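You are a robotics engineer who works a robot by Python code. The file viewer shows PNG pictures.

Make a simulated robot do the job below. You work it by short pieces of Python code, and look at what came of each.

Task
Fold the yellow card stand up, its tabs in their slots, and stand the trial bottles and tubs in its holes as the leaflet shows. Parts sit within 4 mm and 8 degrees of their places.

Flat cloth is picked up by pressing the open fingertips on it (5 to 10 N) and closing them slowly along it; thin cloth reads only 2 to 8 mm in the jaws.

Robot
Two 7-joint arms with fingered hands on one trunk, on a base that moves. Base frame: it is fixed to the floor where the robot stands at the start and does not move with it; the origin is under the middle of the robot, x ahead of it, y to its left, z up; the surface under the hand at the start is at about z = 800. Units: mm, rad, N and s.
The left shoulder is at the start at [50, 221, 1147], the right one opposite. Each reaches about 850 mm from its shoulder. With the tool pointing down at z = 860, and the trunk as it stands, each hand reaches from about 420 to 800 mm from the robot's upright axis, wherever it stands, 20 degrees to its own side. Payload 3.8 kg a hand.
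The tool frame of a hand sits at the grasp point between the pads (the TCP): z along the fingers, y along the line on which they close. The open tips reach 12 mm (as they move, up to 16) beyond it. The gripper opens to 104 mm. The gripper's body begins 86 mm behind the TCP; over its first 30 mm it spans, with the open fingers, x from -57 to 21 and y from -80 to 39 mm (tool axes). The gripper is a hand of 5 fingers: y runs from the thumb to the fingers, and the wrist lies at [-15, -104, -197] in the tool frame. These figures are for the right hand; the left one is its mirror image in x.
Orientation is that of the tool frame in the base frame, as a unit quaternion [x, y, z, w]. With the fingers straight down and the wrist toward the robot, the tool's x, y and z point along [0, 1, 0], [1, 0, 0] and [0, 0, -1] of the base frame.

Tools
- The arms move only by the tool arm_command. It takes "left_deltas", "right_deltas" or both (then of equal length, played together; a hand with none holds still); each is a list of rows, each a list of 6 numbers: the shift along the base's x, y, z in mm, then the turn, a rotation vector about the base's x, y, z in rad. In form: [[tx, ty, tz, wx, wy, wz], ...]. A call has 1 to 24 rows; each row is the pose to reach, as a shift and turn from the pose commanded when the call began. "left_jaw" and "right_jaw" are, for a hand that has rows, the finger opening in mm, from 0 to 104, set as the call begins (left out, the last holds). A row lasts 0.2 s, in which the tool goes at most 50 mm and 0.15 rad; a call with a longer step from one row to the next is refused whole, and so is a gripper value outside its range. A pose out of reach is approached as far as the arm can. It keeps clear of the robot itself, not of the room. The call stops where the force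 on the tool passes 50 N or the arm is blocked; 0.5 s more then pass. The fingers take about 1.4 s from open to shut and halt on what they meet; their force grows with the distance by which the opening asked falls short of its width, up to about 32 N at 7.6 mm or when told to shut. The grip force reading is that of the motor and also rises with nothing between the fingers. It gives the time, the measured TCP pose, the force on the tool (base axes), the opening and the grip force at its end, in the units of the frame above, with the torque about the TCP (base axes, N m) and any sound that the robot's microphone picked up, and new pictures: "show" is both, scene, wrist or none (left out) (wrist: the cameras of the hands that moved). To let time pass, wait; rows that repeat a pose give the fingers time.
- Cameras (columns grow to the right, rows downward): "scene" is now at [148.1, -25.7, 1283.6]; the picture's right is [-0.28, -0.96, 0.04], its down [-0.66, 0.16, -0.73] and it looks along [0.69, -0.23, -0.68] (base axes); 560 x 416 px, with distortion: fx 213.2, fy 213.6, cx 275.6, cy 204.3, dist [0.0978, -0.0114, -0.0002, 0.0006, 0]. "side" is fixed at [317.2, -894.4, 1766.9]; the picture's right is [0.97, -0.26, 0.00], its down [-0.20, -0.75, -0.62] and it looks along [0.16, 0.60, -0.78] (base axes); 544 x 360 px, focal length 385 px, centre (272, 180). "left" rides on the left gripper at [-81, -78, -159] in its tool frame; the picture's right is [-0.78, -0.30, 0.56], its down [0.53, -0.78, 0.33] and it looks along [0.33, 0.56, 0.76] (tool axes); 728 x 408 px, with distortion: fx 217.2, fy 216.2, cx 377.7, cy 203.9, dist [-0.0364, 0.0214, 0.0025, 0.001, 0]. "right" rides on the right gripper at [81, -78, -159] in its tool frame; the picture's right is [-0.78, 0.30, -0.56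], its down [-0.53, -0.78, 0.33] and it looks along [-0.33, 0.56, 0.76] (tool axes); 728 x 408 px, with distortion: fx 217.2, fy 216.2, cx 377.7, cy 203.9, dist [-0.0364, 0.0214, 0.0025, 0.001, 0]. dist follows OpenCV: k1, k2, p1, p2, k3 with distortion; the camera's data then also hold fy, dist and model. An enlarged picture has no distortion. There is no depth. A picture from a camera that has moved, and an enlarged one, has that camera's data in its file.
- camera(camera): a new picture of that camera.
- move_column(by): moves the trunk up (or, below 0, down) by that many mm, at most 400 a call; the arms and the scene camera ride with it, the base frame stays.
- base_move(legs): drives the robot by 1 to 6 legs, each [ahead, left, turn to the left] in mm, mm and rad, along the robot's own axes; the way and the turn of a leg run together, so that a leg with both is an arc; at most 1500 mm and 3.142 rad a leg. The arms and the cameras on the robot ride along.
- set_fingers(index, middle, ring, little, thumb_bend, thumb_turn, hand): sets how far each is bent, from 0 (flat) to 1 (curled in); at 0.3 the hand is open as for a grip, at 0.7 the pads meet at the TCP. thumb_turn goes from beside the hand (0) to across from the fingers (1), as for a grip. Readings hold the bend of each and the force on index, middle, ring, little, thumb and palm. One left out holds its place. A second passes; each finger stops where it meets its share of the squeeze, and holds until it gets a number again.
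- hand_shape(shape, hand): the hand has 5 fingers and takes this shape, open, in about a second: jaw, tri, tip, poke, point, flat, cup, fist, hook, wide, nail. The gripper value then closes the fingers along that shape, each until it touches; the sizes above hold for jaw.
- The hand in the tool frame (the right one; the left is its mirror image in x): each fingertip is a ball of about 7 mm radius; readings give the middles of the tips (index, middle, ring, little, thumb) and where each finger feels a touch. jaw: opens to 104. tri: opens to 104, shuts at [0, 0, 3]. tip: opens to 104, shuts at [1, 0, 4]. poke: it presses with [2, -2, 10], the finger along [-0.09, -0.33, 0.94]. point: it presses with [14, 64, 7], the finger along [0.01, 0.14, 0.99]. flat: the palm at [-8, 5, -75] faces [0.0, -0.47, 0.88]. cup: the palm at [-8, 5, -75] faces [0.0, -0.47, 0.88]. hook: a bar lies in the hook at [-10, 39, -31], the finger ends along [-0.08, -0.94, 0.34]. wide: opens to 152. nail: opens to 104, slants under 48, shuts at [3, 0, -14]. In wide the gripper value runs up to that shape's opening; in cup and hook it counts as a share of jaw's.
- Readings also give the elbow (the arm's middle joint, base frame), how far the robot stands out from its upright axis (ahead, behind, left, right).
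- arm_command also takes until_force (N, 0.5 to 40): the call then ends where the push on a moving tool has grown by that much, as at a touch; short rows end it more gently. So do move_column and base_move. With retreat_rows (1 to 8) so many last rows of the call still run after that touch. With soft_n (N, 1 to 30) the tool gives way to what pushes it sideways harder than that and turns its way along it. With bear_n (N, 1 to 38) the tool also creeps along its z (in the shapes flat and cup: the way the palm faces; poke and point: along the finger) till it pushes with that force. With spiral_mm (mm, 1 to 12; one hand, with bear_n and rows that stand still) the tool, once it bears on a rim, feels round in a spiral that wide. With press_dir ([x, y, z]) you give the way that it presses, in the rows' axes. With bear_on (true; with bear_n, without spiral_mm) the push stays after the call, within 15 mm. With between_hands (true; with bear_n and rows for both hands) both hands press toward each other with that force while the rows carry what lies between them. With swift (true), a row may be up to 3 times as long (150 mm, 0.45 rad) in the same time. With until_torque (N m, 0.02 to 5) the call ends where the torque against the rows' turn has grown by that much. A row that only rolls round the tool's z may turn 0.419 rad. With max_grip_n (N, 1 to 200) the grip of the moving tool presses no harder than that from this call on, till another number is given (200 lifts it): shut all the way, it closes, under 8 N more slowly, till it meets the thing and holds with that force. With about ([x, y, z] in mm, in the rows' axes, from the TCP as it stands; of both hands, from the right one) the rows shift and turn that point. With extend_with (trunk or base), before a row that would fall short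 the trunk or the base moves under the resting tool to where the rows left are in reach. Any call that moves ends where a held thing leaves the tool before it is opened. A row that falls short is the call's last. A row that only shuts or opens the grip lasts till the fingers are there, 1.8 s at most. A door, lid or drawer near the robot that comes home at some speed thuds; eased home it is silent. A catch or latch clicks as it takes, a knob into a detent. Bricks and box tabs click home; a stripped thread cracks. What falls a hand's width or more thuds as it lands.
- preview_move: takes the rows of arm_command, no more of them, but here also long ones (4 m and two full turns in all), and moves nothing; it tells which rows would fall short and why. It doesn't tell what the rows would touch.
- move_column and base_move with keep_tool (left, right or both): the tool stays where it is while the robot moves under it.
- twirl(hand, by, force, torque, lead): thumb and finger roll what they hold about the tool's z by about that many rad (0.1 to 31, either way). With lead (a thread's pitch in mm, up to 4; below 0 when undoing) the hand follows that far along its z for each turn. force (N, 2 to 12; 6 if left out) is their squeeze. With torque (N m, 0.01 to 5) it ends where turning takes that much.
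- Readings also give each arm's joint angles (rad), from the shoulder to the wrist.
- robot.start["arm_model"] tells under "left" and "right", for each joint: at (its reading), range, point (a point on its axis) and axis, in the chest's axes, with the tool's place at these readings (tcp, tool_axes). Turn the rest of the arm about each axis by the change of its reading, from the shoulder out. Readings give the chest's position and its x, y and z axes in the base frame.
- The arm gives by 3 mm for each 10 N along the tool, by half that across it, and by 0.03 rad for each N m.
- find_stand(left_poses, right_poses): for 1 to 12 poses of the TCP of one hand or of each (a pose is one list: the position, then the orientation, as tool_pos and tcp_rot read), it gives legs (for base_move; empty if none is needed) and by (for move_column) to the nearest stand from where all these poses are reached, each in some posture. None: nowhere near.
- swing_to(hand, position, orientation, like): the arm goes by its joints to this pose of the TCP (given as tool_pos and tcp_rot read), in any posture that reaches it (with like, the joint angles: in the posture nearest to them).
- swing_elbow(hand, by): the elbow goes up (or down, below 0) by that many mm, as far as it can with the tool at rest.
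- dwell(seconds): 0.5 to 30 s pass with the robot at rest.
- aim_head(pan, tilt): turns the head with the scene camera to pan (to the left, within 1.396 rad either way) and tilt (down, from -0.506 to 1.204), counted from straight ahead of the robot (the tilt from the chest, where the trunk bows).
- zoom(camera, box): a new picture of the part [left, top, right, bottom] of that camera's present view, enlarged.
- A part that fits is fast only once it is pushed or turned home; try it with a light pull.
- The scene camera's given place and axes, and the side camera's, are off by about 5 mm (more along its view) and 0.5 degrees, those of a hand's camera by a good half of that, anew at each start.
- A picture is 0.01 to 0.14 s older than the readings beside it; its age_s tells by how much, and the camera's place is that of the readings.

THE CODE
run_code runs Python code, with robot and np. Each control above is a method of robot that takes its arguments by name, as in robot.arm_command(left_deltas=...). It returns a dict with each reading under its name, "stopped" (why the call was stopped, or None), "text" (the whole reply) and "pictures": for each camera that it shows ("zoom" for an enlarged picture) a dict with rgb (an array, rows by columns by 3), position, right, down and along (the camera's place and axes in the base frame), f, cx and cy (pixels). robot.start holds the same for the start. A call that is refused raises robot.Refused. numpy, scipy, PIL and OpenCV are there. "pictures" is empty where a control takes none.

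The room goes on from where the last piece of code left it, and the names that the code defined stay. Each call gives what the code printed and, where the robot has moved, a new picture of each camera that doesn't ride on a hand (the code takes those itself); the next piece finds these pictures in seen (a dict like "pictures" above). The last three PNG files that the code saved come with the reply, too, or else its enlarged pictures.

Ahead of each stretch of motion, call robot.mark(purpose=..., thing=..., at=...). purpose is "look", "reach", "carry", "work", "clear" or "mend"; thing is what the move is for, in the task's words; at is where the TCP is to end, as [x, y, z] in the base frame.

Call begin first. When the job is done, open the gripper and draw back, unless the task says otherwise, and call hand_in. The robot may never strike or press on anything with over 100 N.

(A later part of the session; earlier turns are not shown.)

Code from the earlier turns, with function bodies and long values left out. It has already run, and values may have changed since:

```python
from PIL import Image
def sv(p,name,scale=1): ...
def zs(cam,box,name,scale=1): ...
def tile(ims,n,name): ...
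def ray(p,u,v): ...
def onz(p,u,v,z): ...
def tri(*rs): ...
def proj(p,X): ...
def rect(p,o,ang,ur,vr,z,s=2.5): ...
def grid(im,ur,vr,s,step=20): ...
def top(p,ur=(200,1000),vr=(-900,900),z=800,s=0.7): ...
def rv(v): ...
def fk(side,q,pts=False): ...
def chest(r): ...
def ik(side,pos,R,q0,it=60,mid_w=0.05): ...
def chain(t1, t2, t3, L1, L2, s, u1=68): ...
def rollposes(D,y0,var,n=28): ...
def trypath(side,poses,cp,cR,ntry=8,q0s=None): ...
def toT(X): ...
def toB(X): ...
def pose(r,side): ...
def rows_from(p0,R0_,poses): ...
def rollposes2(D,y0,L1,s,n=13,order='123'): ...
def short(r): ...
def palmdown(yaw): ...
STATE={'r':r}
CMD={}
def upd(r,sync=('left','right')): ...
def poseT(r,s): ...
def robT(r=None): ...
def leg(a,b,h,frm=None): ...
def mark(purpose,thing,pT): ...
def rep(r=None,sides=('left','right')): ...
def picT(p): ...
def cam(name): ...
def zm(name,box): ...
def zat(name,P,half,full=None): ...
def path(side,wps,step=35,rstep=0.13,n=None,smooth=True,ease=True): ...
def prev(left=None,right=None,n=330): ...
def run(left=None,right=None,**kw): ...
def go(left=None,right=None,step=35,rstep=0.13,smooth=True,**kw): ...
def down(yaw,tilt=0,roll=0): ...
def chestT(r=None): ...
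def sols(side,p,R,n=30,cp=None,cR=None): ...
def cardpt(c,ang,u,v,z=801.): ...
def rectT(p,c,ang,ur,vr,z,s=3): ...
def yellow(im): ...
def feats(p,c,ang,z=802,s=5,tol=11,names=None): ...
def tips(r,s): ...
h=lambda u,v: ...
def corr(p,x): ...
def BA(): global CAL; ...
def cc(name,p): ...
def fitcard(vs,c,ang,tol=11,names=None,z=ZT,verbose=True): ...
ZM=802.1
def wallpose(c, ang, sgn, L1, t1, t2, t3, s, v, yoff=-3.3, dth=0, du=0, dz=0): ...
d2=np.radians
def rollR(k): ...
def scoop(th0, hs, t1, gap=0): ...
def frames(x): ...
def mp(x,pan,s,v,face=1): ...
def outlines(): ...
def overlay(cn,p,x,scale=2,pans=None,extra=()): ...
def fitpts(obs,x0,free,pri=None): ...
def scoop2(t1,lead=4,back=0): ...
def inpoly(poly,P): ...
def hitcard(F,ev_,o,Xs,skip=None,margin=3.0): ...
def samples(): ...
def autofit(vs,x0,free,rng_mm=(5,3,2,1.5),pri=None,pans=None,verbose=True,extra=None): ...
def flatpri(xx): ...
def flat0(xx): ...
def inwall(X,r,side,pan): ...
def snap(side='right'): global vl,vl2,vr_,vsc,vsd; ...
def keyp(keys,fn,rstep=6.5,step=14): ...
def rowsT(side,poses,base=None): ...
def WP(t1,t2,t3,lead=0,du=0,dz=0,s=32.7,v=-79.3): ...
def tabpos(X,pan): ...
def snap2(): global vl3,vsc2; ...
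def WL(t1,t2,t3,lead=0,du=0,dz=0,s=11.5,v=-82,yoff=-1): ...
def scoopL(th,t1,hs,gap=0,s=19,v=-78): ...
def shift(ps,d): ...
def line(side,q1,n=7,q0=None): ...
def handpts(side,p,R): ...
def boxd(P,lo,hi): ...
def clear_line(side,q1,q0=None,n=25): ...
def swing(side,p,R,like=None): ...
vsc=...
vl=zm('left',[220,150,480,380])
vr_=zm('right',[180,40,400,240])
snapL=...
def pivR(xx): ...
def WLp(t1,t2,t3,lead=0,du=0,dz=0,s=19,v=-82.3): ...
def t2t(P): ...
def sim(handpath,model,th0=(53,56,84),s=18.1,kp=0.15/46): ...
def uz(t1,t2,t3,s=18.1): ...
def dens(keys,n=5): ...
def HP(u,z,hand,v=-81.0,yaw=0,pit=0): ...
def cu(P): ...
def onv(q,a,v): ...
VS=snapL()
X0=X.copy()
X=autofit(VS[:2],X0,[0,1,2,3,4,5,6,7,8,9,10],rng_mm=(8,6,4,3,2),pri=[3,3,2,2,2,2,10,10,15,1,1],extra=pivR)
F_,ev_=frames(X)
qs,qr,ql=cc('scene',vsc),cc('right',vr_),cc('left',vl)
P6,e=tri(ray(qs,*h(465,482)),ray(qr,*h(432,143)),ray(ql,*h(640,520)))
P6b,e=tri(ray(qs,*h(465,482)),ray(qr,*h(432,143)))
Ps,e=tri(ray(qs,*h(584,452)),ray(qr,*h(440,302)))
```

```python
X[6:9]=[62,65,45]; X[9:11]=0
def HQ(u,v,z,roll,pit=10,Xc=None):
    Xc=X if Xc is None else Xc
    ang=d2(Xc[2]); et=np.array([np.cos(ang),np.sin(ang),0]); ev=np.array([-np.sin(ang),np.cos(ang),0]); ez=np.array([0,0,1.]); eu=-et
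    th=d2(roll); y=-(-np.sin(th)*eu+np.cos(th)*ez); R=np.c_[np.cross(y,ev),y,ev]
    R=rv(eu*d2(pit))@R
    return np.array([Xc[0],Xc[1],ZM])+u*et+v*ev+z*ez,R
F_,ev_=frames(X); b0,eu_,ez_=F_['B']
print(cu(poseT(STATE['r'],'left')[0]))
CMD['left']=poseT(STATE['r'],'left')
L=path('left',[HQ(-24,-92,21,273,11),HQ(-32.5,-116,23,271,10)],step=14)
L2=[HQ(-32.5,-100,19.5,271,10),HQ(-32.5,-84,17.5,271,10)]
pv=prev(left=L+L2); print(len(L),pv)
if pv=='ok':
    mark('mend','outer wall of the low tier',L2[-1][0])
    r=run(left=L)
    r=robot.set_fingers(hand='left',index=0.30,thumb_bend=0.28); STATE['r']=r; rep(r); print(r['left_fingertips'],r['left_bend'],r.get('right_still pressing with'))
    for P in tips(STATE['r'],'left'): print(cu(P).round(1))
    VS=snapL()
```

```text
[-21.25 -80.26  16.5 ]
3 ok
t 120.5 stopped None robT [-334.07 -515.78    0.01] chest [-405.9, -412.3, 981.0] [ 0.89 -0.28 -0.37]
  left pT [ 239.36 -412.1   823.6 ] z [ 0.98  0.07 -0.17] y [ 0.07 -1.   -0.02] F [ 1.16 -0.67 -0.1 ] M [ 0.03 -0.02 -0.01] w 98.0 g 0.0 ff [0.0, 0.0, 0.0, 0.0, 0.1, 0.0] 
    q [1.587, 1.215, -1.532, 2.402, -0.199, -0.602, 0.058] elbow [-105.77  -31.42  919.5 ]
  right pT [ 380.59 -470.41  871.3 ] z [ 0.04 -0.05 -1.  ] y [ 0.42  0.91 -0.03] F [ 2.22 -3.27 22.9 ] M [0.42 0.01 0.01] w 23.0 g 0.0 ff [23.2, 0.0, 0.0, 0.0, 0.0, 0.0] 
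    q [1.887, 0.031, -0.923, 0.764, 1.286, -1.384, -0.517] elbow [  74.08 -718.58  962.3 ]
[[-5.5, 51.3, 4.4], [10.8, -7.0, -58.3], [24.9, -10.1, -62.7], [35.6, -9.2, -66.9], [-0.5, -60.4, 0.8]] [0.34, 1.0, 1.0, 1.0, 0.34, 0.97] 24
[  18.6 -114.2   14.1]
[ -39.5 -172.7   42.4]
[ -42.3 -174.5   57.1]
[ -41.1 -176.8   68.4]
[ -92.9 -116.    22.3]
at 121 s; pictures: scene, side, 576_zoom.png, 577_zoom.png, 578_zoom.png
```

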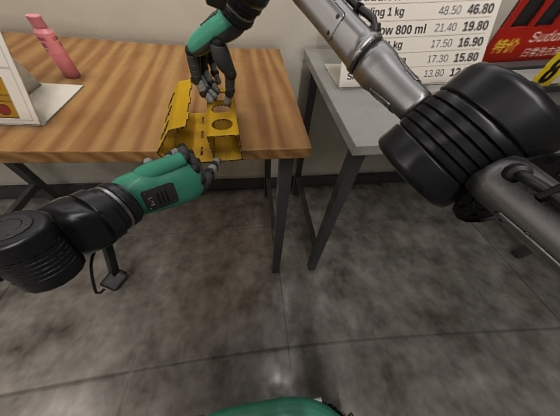

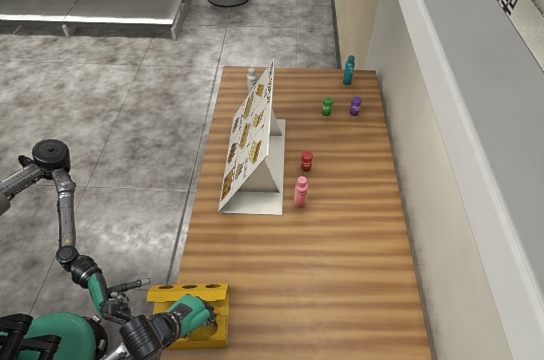

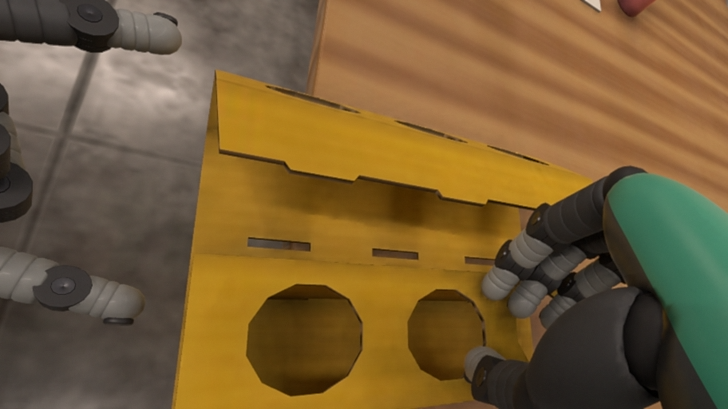

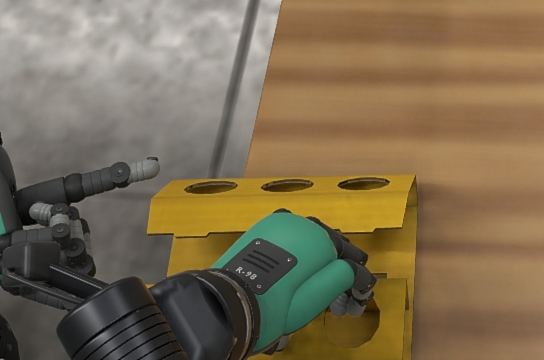

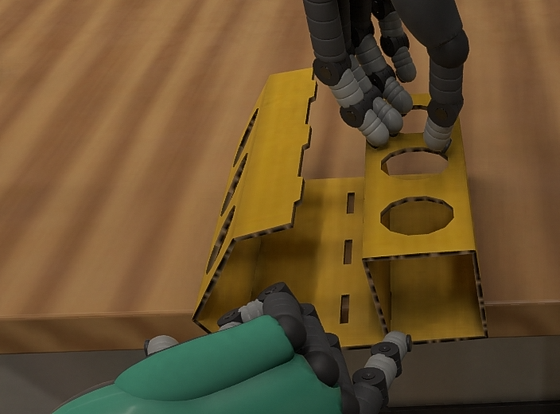

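```python
r=robot.dwell(seconds=0.5); STATE['r']=r; print(r['left_fingertips'],r['left_bend'],toT(r['left_mean force']),toT(r['right_mean force']))
VS=snapL()
X=autofit(VS[:2],X,[0,1,2,3,4,5,6,7,8,9,10],rng_mm=(4,3,2),pri=[3,3,2,1,1,1,3,3,3,1,1],extra=pivR)
F_,ev_=frames(X); b0,eu_,ez_=F_['B']
for P in tips(STATE['r'],'left'): print(cu(P).round(1))
z2=zat('scene',b0-5*eu_-95*ev_+30*ez_,52)
Image.fromarray(overlay('scene',z2,X)).save('o_scene.png'); Image.fromarray(overlay('left',vl,X)).save('o_left.png'); sv(z2,'a.png',2)
```

```text
[[-6.0, 58.8, 3.4], [10.8, -7.0, -58.3], [24.9, -10.1, -62.7], [35.6, -9.2, -66.9], [-0.5, -60.4, 0.8]] [0.3, 1.0, 1.0, 1.0, 0.34, 0.97] [0.11 0.15 0.05] [ 0.72 -4.11 23.06]
{'scene:B': (22, 0.24), 'scene:T2': (30, 0.32), 'scene:L1': (1, 0.01), 'scene:L3': (19, 0.13), 'right:B': (11, 0.35), 'right:T2': (5, 0.79), 'right:L1': (2, 0.75), 'right:L3': (10, 0.26)} shifts [ 0.46  0.46  0.35 -0.35]
fit [ 358.22 -436.34  -85.53   91.99   86.46   91.12   63.55   61.27   54.64   -0.27    0.21    0.  ]
[  25.3 -114.9   13.9]
[ -40.4 -172.1   42.9]
[ -43.1 -173.9   57.7]
[ -41.9 -176.2   68.9]
[ -93.7 -115.3   23. ]
at 121 s; pictures: scene, side, o_scene.png, o_left.png, a.png
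```

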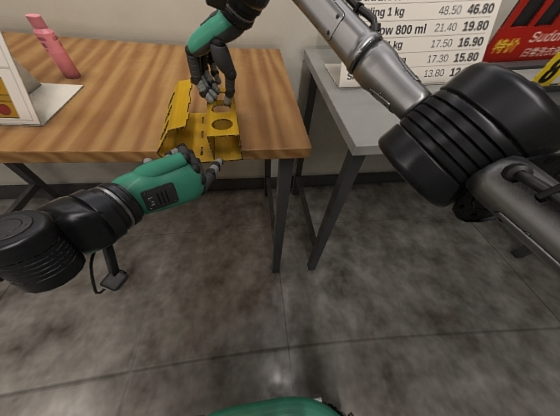

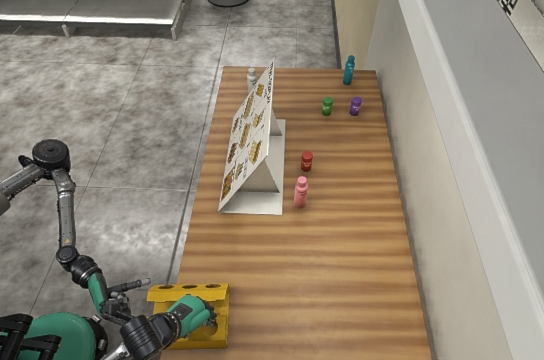

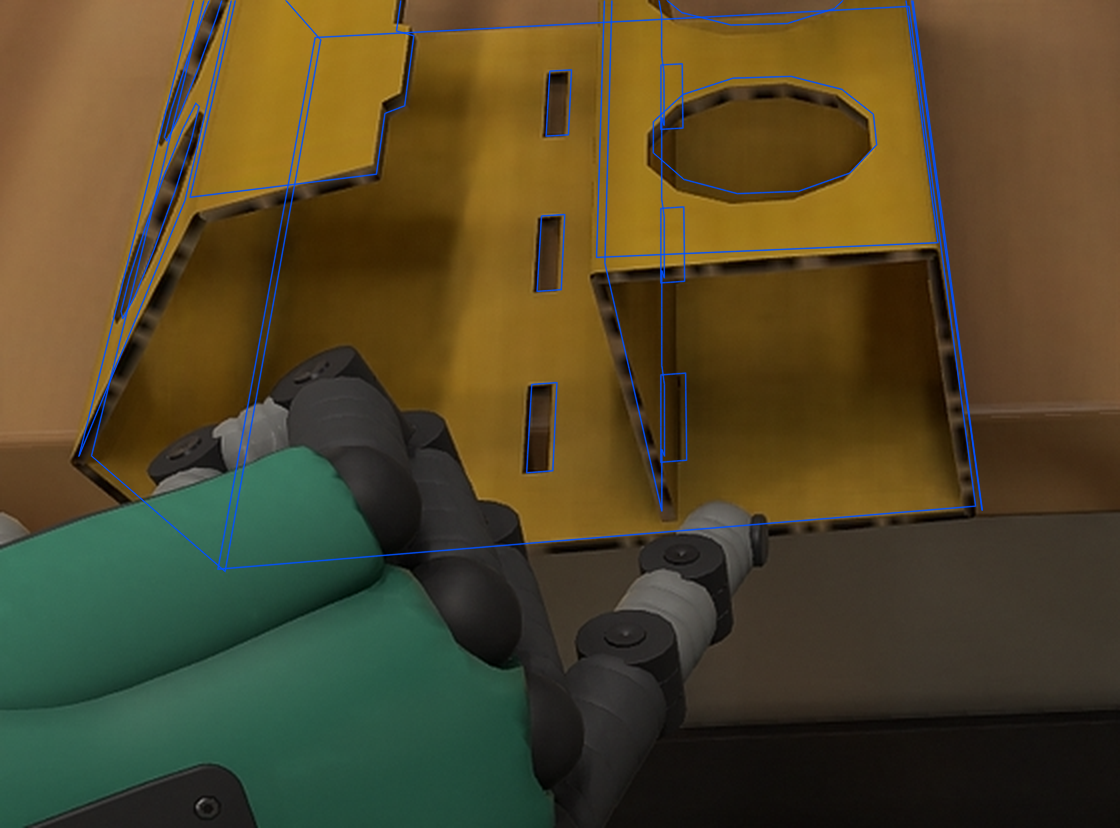

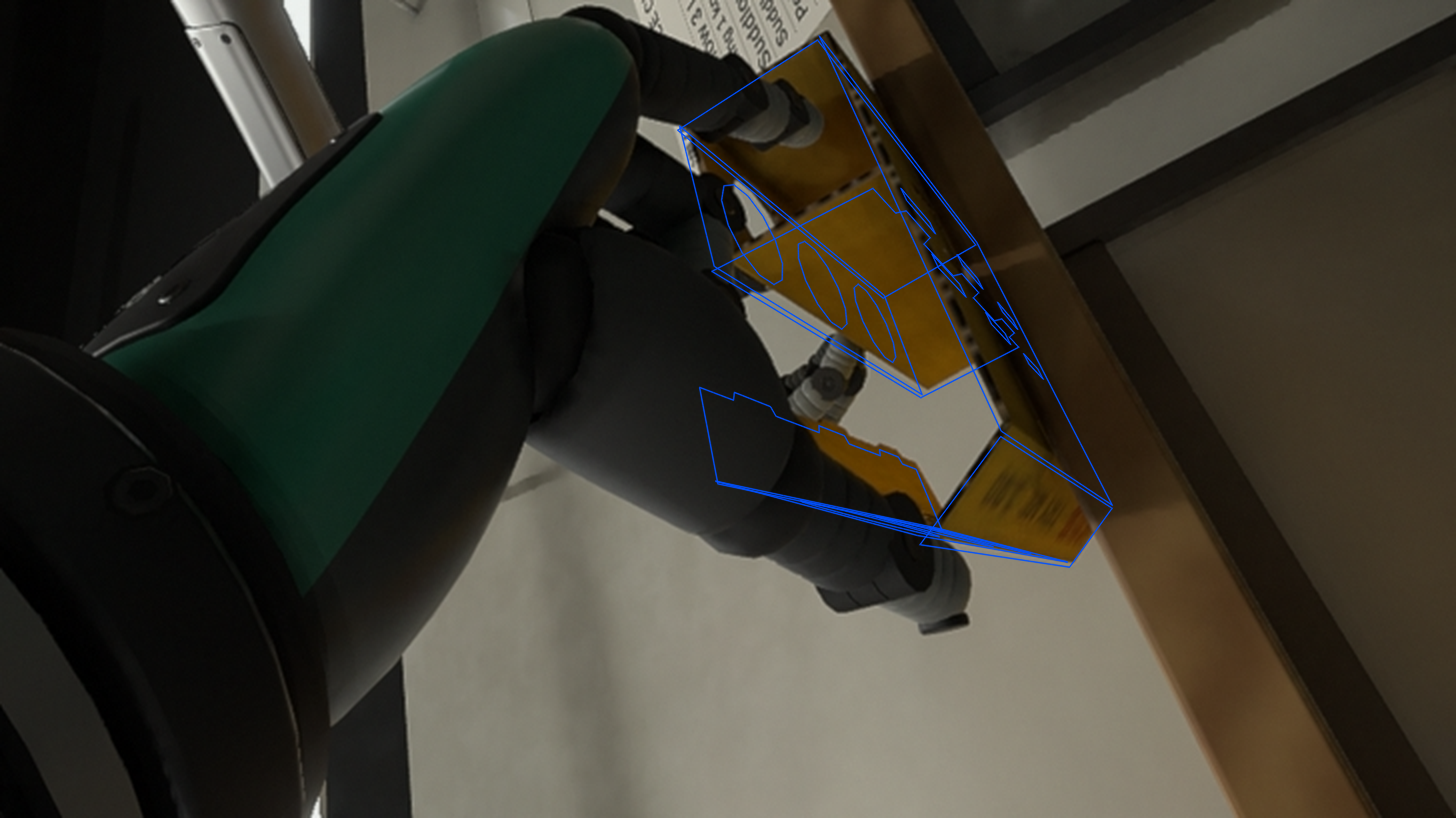

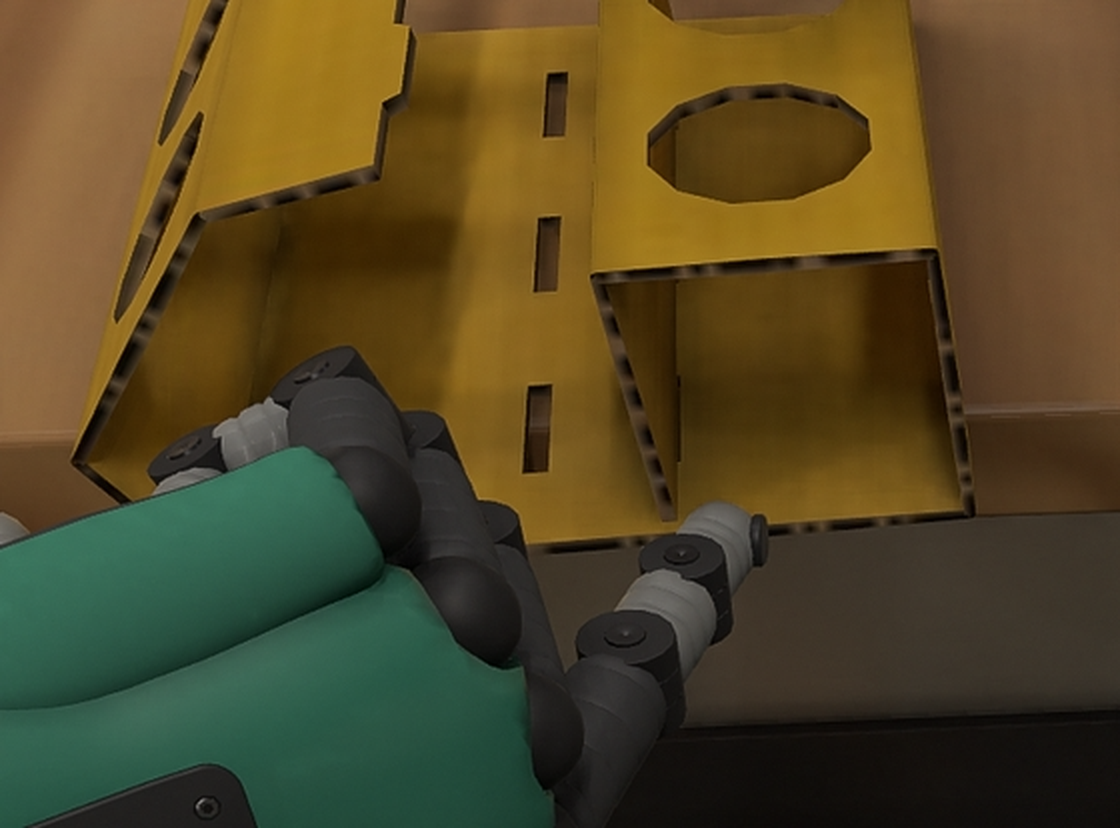

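```python
q2=cc('scene',z2)
def endface(q,pts,v=-95):
    P={k:onv(q,h(*a),v+(3 if k=='sh' else 0))[[0,2]] for k,a in pts.items()}
    print({k:p.round(1).tolist() for k,p in P.items()}); return P
P=endface(q2,dict(c5=(80,462),l1=(122,500),c6=(200,216),sh=(378,172),ti=(597,277),to=(933,256),bo=(968,511)))
ang=lambda d: np.degrees(np.arctan2(d[1],-d[0]))%360
print(ang(P['c5']-P['l1']),ang(P['c5']-[-68,0]),ang(P['c6']-P['c5']),ang(P['sh']-P['c6']))
L2=[HQ(-32,-105,21.5,271,10),HQ(-32,-94,20,271,10),HQ(-32,-83,19,271,10)]
pv=prev(left=L2); print(pv)
if pv=='ok':
    mark('mend','outer wall of the low tier',L2[-1][0])
    r=run(left=L2,until_force=5); rep(r,('left',))
    for P in tips(STATE['r'],'left'): print(cu(P).round(1))
    VS=snapL()
```

```text
{'c5': [-82.6, 26.2], 'l1': [-78.7, 17.7], 'c6': [-48.9, 70.7], 'sh': [-20.9, 74.7], 'ti': [9.3, 55.1], 'to': [65.1, 54.7], 'bo': [66.5, 0.0]}
65.4261351519459 60.91928913469644 127.1307495262485 171.9594049937132
ok
t 122.9 stopped None robT [-334.07 -515.78    0.01] chest [-405.8, -412.3, 980.7] [ 0.89 -0.28 -0.37]
  left pT [ 273.32 -412.74  821.1 ] z [ 0.98  0.08 -0.17] y [ 0.07 -1.   -0.02] F [-0.03  0.41 -0.4 ] M [-0.05  0.    0.04] w 105.0 g 0.6 ff [0.0, 0.0, 0.0, 0.1, 1.1, 0.1] 
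    q [1.623, 1.148, -1.55, 2.285, -0.199, -0.559, 0.08] elbow [-86.55 -41.05 918.1 ]
[ 28.5 -80.8  11.4]
[ -36.8 -138.4   40.2]
[ -39.5 -140.3   54.9]
[ -38.4 -142.6   66.1]
[-92.3 -81.8  20.9]
at 123 s; pictures: scene, side, 591_zoom.png, 592_zoom.png, 593_zoom.png
```

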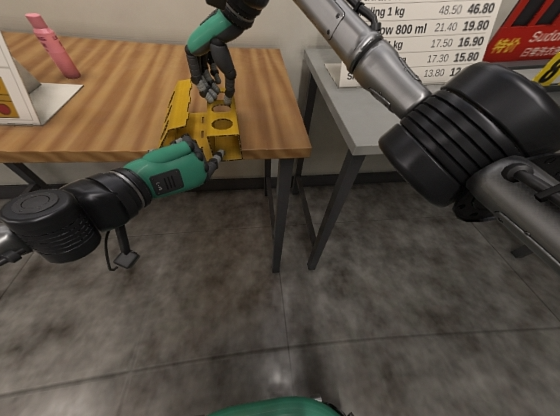

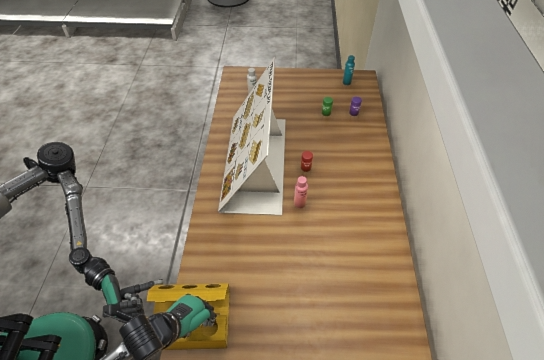

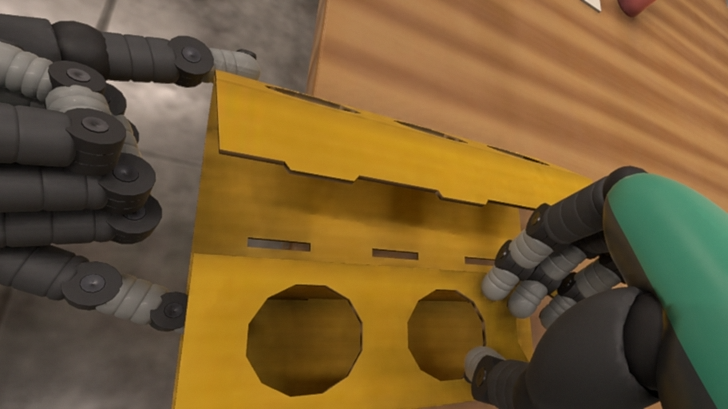

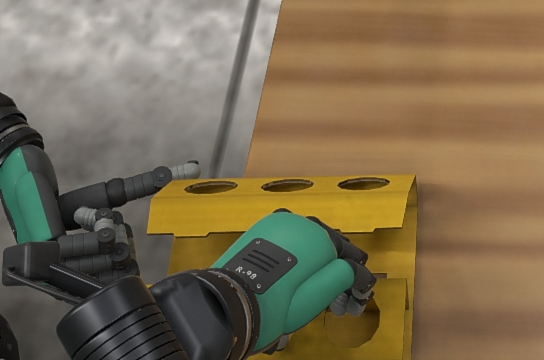

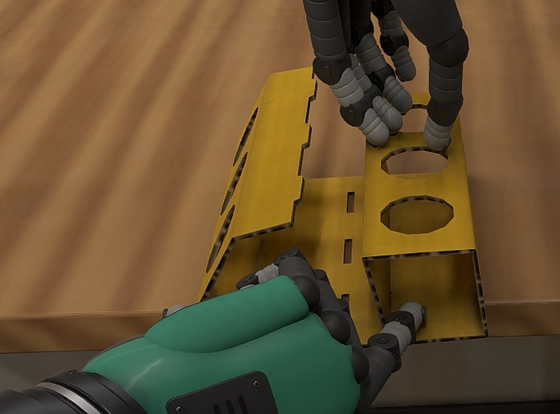

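```python
mark('work','bend the low outer wall upright',CMD['left'][0])
r=robot.set_fingers(hand='left',index=0.37,thumb_bend=0.465); STATE['r']=r; rep(r); print(r['left_fingertips'],r['left_bend'],r['left_touch'],r.get('right_still pressing with'))
for P in tips(STATE['r'],'left'): print(cu(P).round(1))
VS=snapL()
z2=zat('scene',b0-5*eu_-95*ev_+30*ez_,52); sv(z2,'a.png',2); sv(vr_,'b.png',1); sv(vl,'c.png',2)
```

```text
t 124.1 stopped None robT [-334.16 -515.81    0.01] chest [-405.2, -411.5, 979.5] [ 0.89 -0.28 -0.37]
  left pT [ 271.61 -413.61  819.2 ] z [ 0.98  0.07 -0.17] y [ 0.07 -1.   -0.01] F [ 0.46 -2.38  0.5 ] M [-0.22 -0.02 -0.14] w 82.3 g 9.9 ff [10.8, 0.0, 0.0, 0.0, 9.7, 0.0] 
    q [1.618, 1.148, -1.546, 2.283, -0.208, -0.552, 0.089] elbow [-90.13 -38.43 918.  ]
  right pT [ 380.32 -468.93  871.  ] z [ 0.04 -0.05 -1.  ] y [ 0.42  0.91 -0.03] F [ 0.49 -2.15 22.1 ] M [ 0.49 -0.01 -0.04] w 23.5 g 0.1 ff [22.3, 0.0, 0.1, 0.0, 0.1, 0.0] 
    q [1.887, 0.031, -0.923, 0.766, 1.288, -1.386, -0.515] elbow [  74.08 -718.58  962.3 ]
[[-6.1, 50.0, 3.9], [10.8, -7.0, -58.3], [24.9, -10.1, -62.7], [35.6, -9.2, -66.9], [-12.9, -47.4, 3.0]] [0.37, 1.0, 1.0, 1.0, 0.4, 0.93] [[-7.2, 45.7, -2.9], None, None, None, [-8.6, -43.1, -8.4]] 24
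[ 20.5 -82.2   9.9]
[ -36.4 -140.1   38.2]
[ -39.3 -142.    52.9]
[ -38.2 -144.3   64.1]
[-77.  -83.4   5.1]
at 124 s; pictures: scene, side, a.png, b.png, c.png
```

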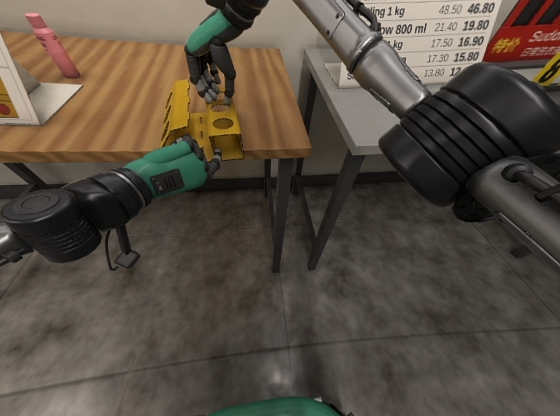

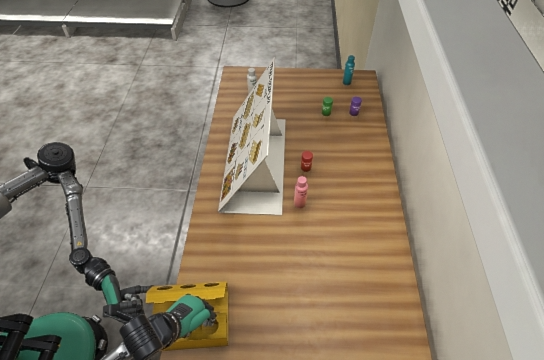

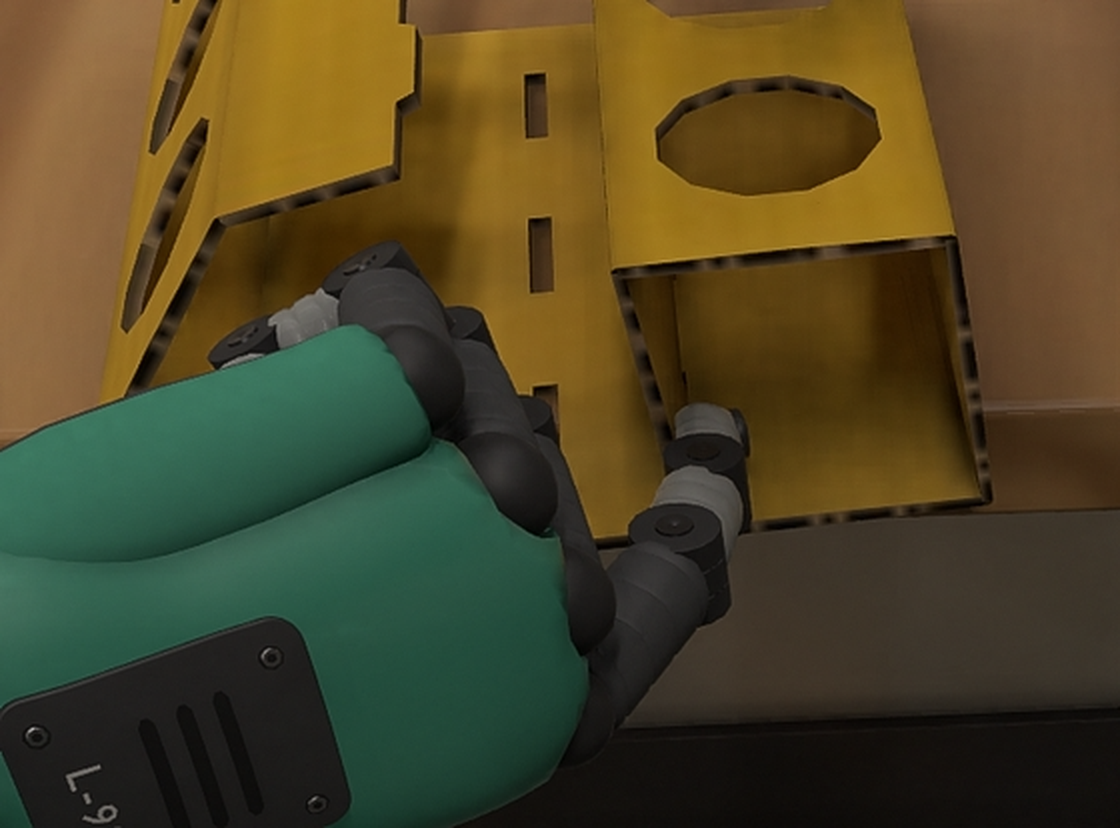

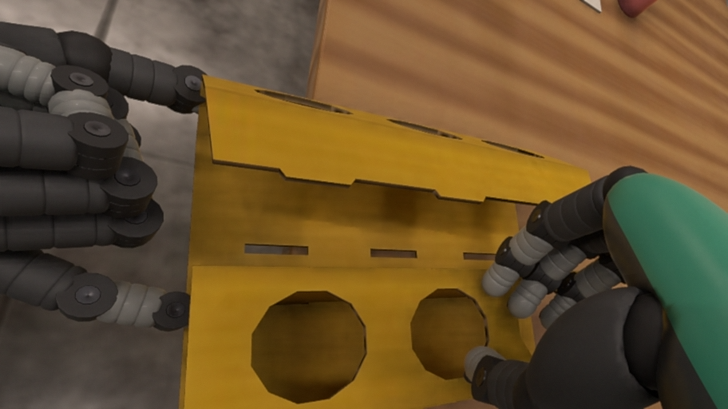

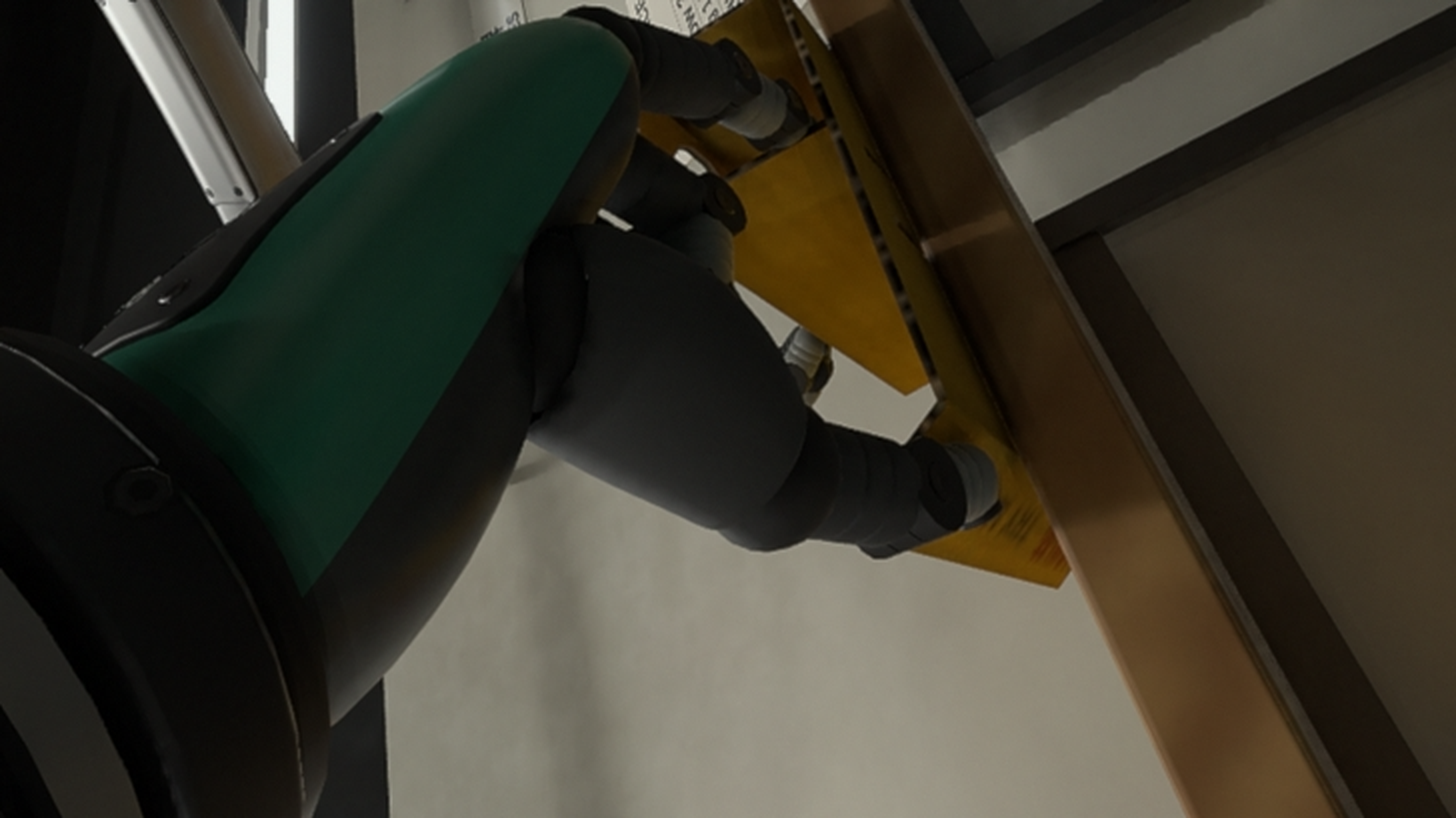

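```python
mark('mend','outer wall of the low tier',CMD['left'][0])
r=robot.set_fingers(hand='left',thumb_bend=0.28,thumb_turn=1.0); STATE['r']=r; rep(r); print(r['left_fingertips'],r['left_bend'],r['left_touch'],r.get('right_still pressing with'))
VS=snapL()
X[6:9]=[63,66,45]; X[2]+=2
X=autofit(VS[:2],X,[0,1,2,3,4,5,6,7,8,9,10],rng_mm=(5,4,3,2),pri=[3,3,2,1,1,1,3,1,1,1,1],extra=pivR)
F_,ev_=frames(X); b0,eu_,ez_=F_['B']
for P in tips(STATE['r'],'left'): print(cu(P).round(1))
z2=zat('scene',b0-5*eu_-95*ev_+30*ez_,52); Image.fromarray(overlay('scene',z2,X)).save('o_scene.png'); Image.fromarray(overlay('right',vr_,X)).save('o_right.png'); Image.fromarray(overlay('left',vl,X)).save('o_left.png')
```

```text
t 125.4 stopped None robT [-334.1  -515.68    0.01] chest [-405.9, -411.6, 980.8] [ 0.89 -0.28 -0.37]
  left pT [ 271.86 -413.11  820.8 ] z [ 0.98  0.07 -0.17] y [ 0.07 -1.   -0.02] F [-1.77 -3.62  0.7 ] M [-0.04 -0.01 -0.04] w 91.9 g 3.7 ff [5.3, 0.0, 0.0, 0.0, 2.7, 0.0] 
    q [1.621, 1.148, -1.55, 2.283, -0.201, -0.555, 0.08] elbow [-82.75 -39.82 918.8 ]
  right pT [ 379.75 -469.43  870.  ] z [ 0.04 -0.04 -1.  ] y [ 0.42  0.91 -0.02] F [ 0.5  -0.26 23.7 ] M [ 0.5  -0.03 -0.04] w 22.6 g 0.1 ff [23.4, 0.0, 0.0, 0.1, 0.0, 0.0] 
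    q [1.885, 0.033, -0.922, 0.77, 1.288, -1.381, -0.515] elbow [  76.1  -719.29  965.8 ]
[[-5.9, 50.4, 5.2], [10.8, -7.0, -58.3], [24.9, -10.1, -62.7], [35.6, -9.2, -66.9], [-2.5, -57.6, 1.6]] [0.36, 1.0, 1.0, 1.0, 0.37, 0.96] [[-6.9, 45.1, -3.5], None, None, None, [0.0, -49.5, -13.0]] 24
{'scene:B': (11, 0.53), 'scene:T2': (26, 0.45), 'scene:L1': (12, 0.19), 'scene:L3': (17, 0.24), 'right:B': (9, 0.52), 'right:T2': (1, 1.37), 'right:L3': (2, 1.47)} shifts [0.   1.04 0.08 0.06]
fit [ 358.87 -432.8   -83.49   91.46   88.01   91.09   60.48   67.84   45.19    0.61   -0.65    0.  ]
[ 20.9 -82.4  10.7]
[ -39.  -139.5   38.3]
[ -42.1 -141.3   52.9]
[ -41.2 -143.7   64.2]
[-87.1 -80.4  15.5]
at 125 s; pictures: scene, side, o_scene.png, o_right.png, o_left.png
```

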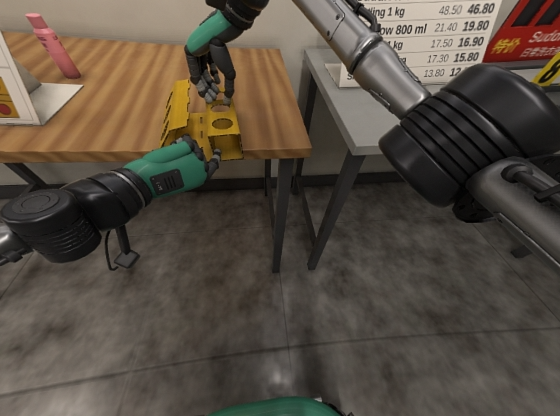

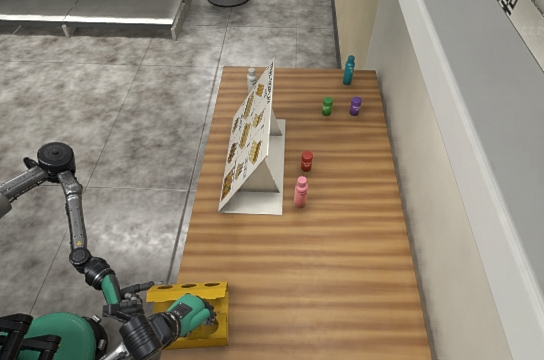

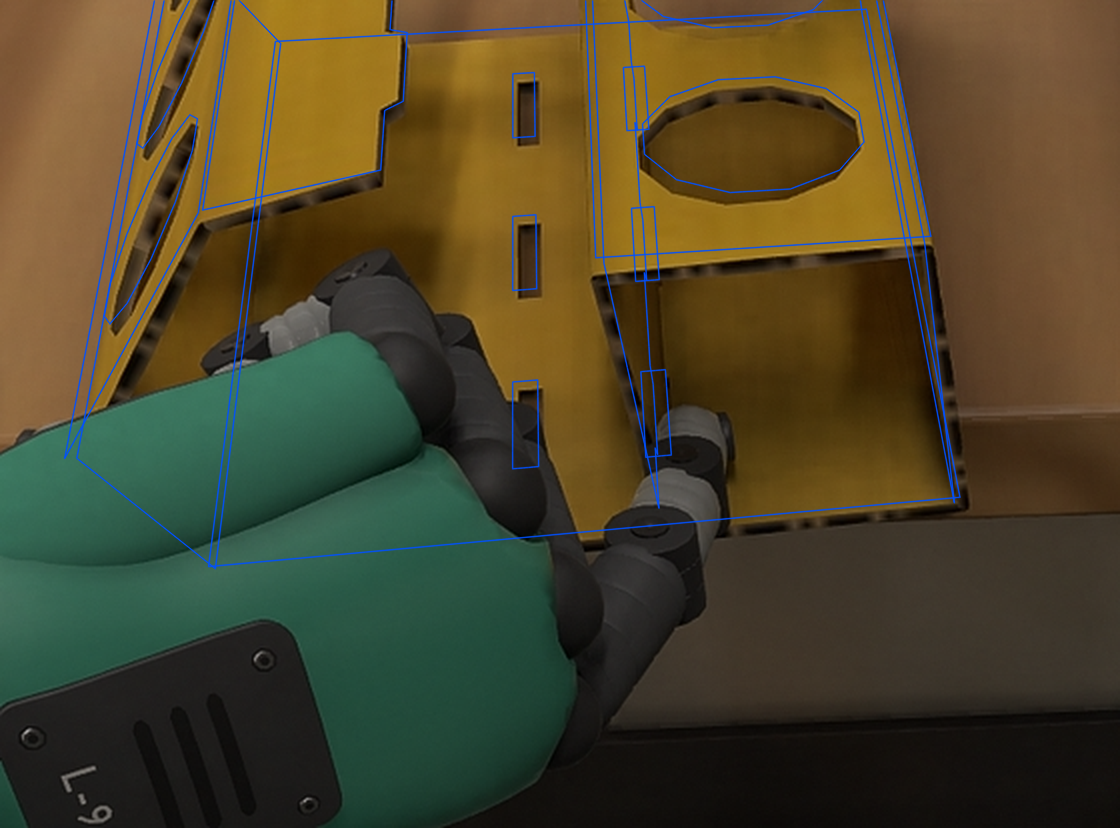

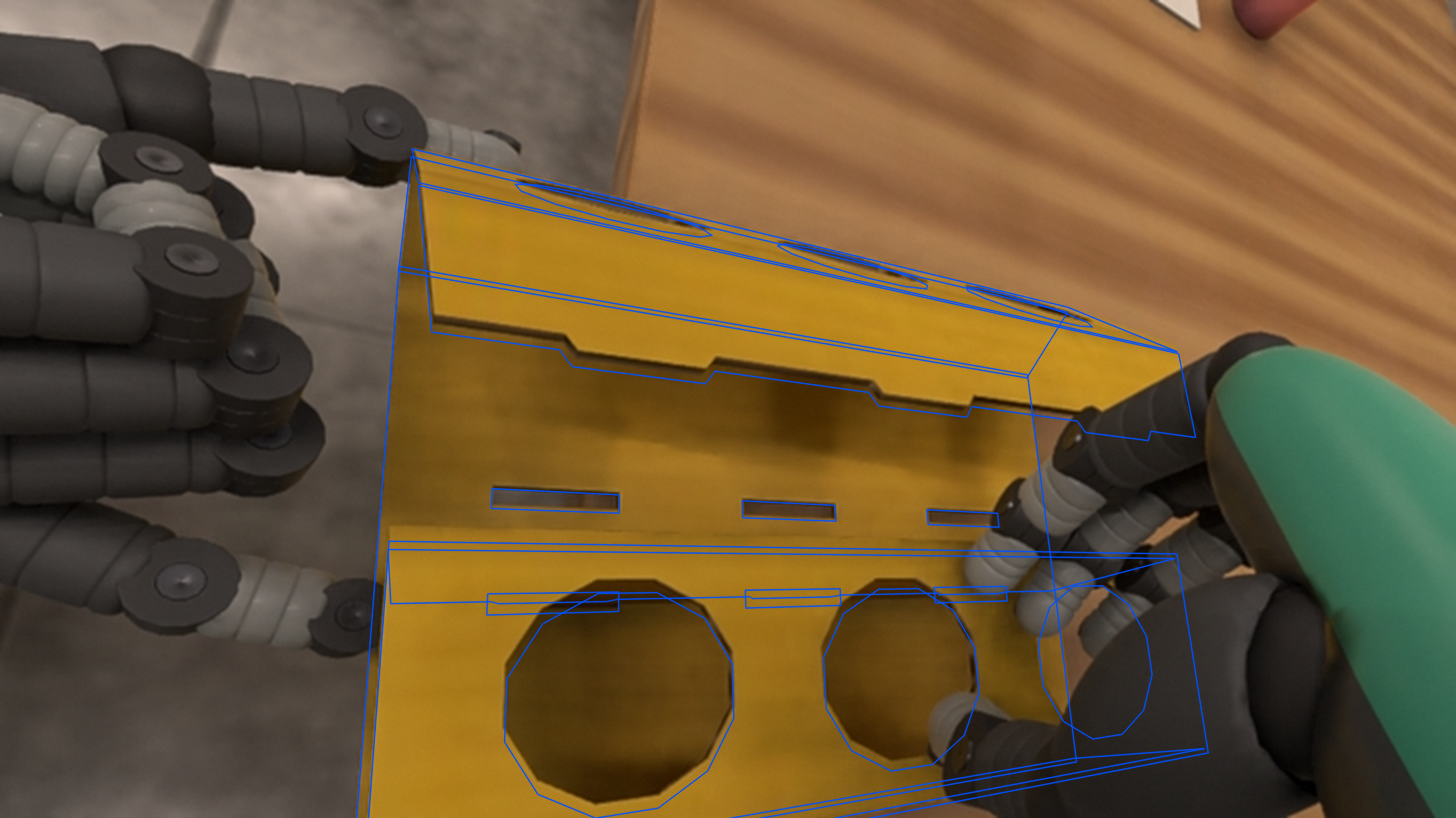

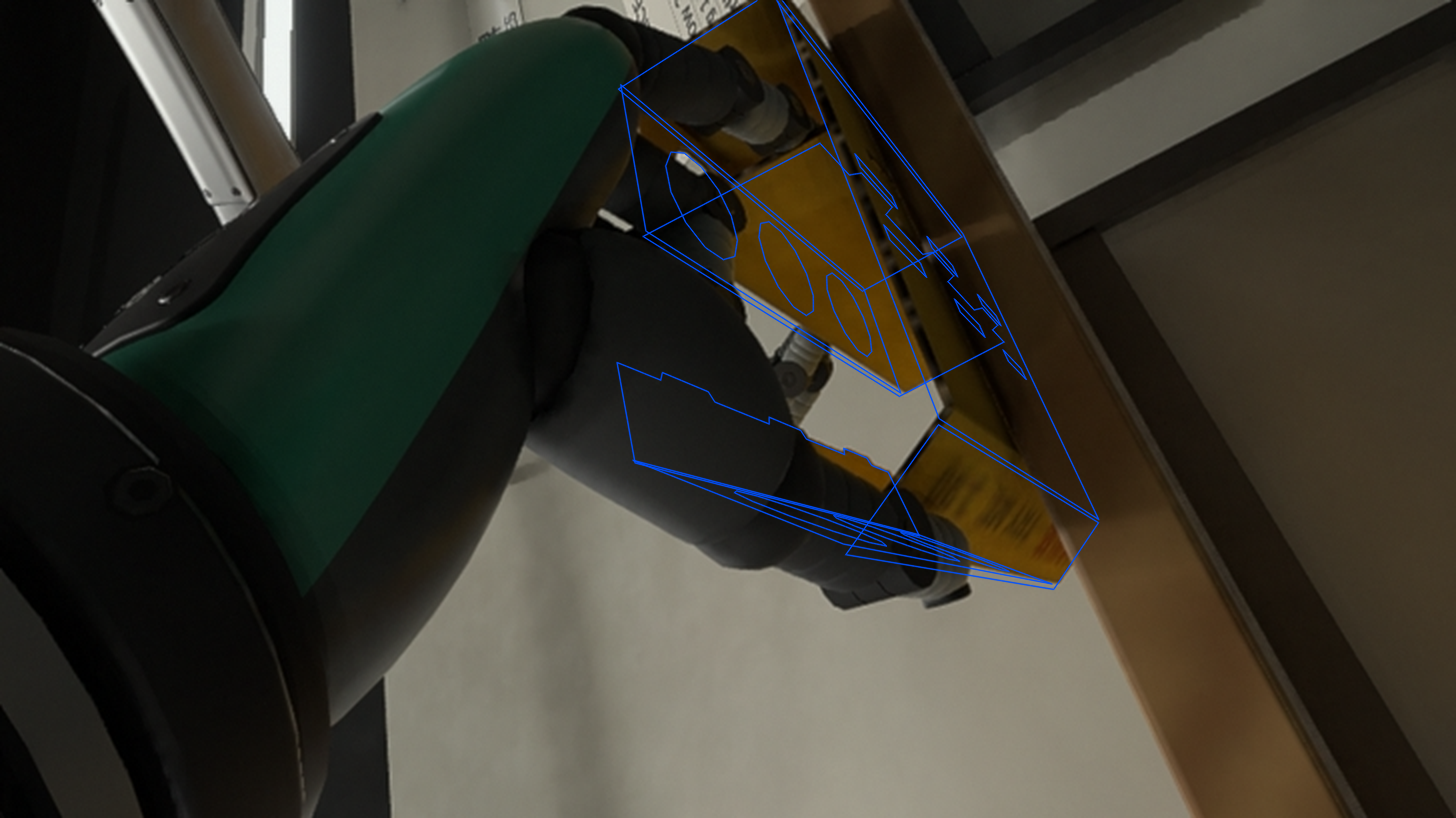

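```python
r=robot.set_fingers(hand='left',index=0.27,thumb_bend=0.18); STATE['r']=r; print(r['left_fingertips'],r['left_bend'],r['left_touch'],r['left_finger forces'])
Xh=X.copy(); Xh[0]=358.3; Xh[1]=-433.3
L=path('left',[HQ(-35.5,-83,22.5,274,3,Xc=Xh)],step=3,rstep=0.05)
pv=prev(left=L); print(len(L),pv)
if pv=='ok':
    mark('mend','outer wall of the low tier',L[-1][0])
    r=run(left=L); rep(r); print(r['left_fingertips'],r['left_bend'],r['left_touch'],r.get('right_still pressing with'))
    VS=snapL()
    X=autofit(VS[:2],X,[0,1,2,3,4,5,6,7,8],rng_mm=(5,4,3,2),pri=[3,3,2,1,1,1,1,1,1])
    X[9:11]=0
    F_,ev_=frames(X); b0,eu_,ez_=F_['B']
    for P in tips(STATE['r'],'left'): print(cu(P).round(1))
    z3=zat('left',b0-83*eu_-95*ev_+26*ez_,60); z1=zat('right',b0-83*eu_-95*ev_+26*ez_,40);  z2=zat('scene',b0-5*eu_-95*ev_+30*ez_,52)
```

```text
Traceback (most recent call last):
  File "code101", line 1, in <module>
    r=robot.set_fingers(hand='left',index=0.27,thumb_bend=0.18); STATE['r']=r; print(r['left_fingertips'],r['left_bend'],r['left_touch'],r['left_finger forces'])
                                                                                                                         ~^^^^^^^^^^^^^^
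KeyError: 'left_touch'
at 128 s; pictures: scene, side
```

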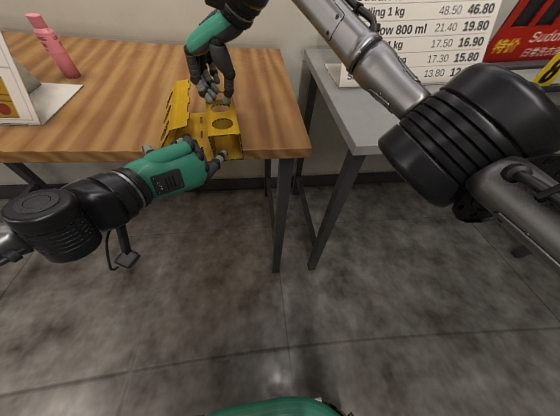

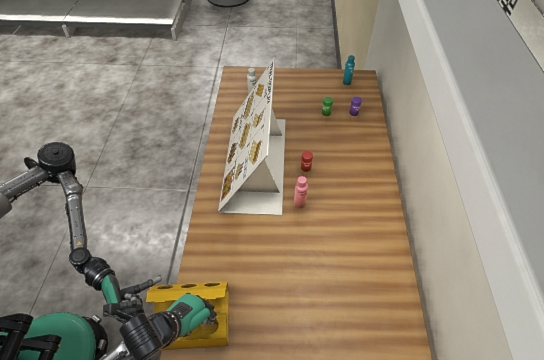

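```python
r=STATE['r']; rep(r); print(r['left_fingertips'],r['left_bend'])
VS=snapL()
X=autofit(VS[:2],X,[0,1,2,3,4,5,6,7,8],rng_mm=(5,4,3,2),pri=[3,3,2,1,1,1,1,1,1]); X[9:11]=0
F_,ev_=frames(X); b0,eu_,ez_=F_['B']
for P in tips(STATE['r'],'left'): print(cu(P).round(1))
Image.fromarray(overlay('right',vr_,X)).save('o_right.png'); Image.fromarray(overlay('left',vl,X)).save('o_left.png'); Image.fromarray(overlay('scene',vsc,X)).save('o_scene.png')
```

```text
t 127.5 stopped None robT [-334.1  -515.68    0.01] chest [-405.7, -411.4, 980.9] [ 0.89 -0.28 -0.37]
  left pT [ 271.83 -413.33  820.7 ] z [ 0.98  0.08 -0.17] y [ 0.07 -1.   -0.02] F [-0.54  0.04 -0.7 ] M [-0.02  0.    0.02] w 116.7 g 0.1 ff [0.0, 0.0, 0.1, 0.0, 0.0, 0.0] 
    q [1.625, 1.145, -1.552, 2.285, -0.197, -0.562, 0.077] elbow [-84.3  -40.22 916.5 ]
  right pT [ 379.47 -468.25  872.3 ] z [ 0.04 -0.04 -1.  ] y [ 0.42  0.91 -0.02] F [ 1.31  1.16 22.6 ] M [ 0.52 -0.02 -0.05] w 21.6 g 0.0 ff [22.7, 0.0, 0.1, 0.1, 0.0, 0.1] 
    q [1.887, 0.031, -0.923, 0.768, 1.286, -1.381, -0.515] elbow [  77.16 -717.37  964.4 ]
[[-7.1, 63.6, 1.5], [10.8, -7.0, -58.3], [24.9, -10.1, -62.7], [35.6, -9.2, -66.9], [8.9, -68.5, -2.1]] [0.27, 1.0, 1.0, 1.0, 0.16, 1.0]
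{'scene:B': (13, 0.93), 'scene:T2': (27, 0.25), 'scene:L1': (12, 0.25), 'scene:L3': (17, 0.27), 'right:B': (10, 0.8), 'right:T2': (1, 0.63), 'right:L1': (1, 0.47), 'right:L3': (5, 0.98)} shifts [-0.    1.02  0.1   0.05]
fit [ 359.14 -433.14  -83.43   91.7    88.19   91.09   59.39   68.71   46.14    0.61   -0.65    0.  ]
[ 33.7 -86.8  10.1]
[ -38.6 -139.8   39.2]
[ -41.5 -141.6   53.9]
[ -40.4 -144.    65.1]
[-97.9 -82.2  29.1]
at 128 s; pictures: o_right.png, o_left.png, o_scene.png
```

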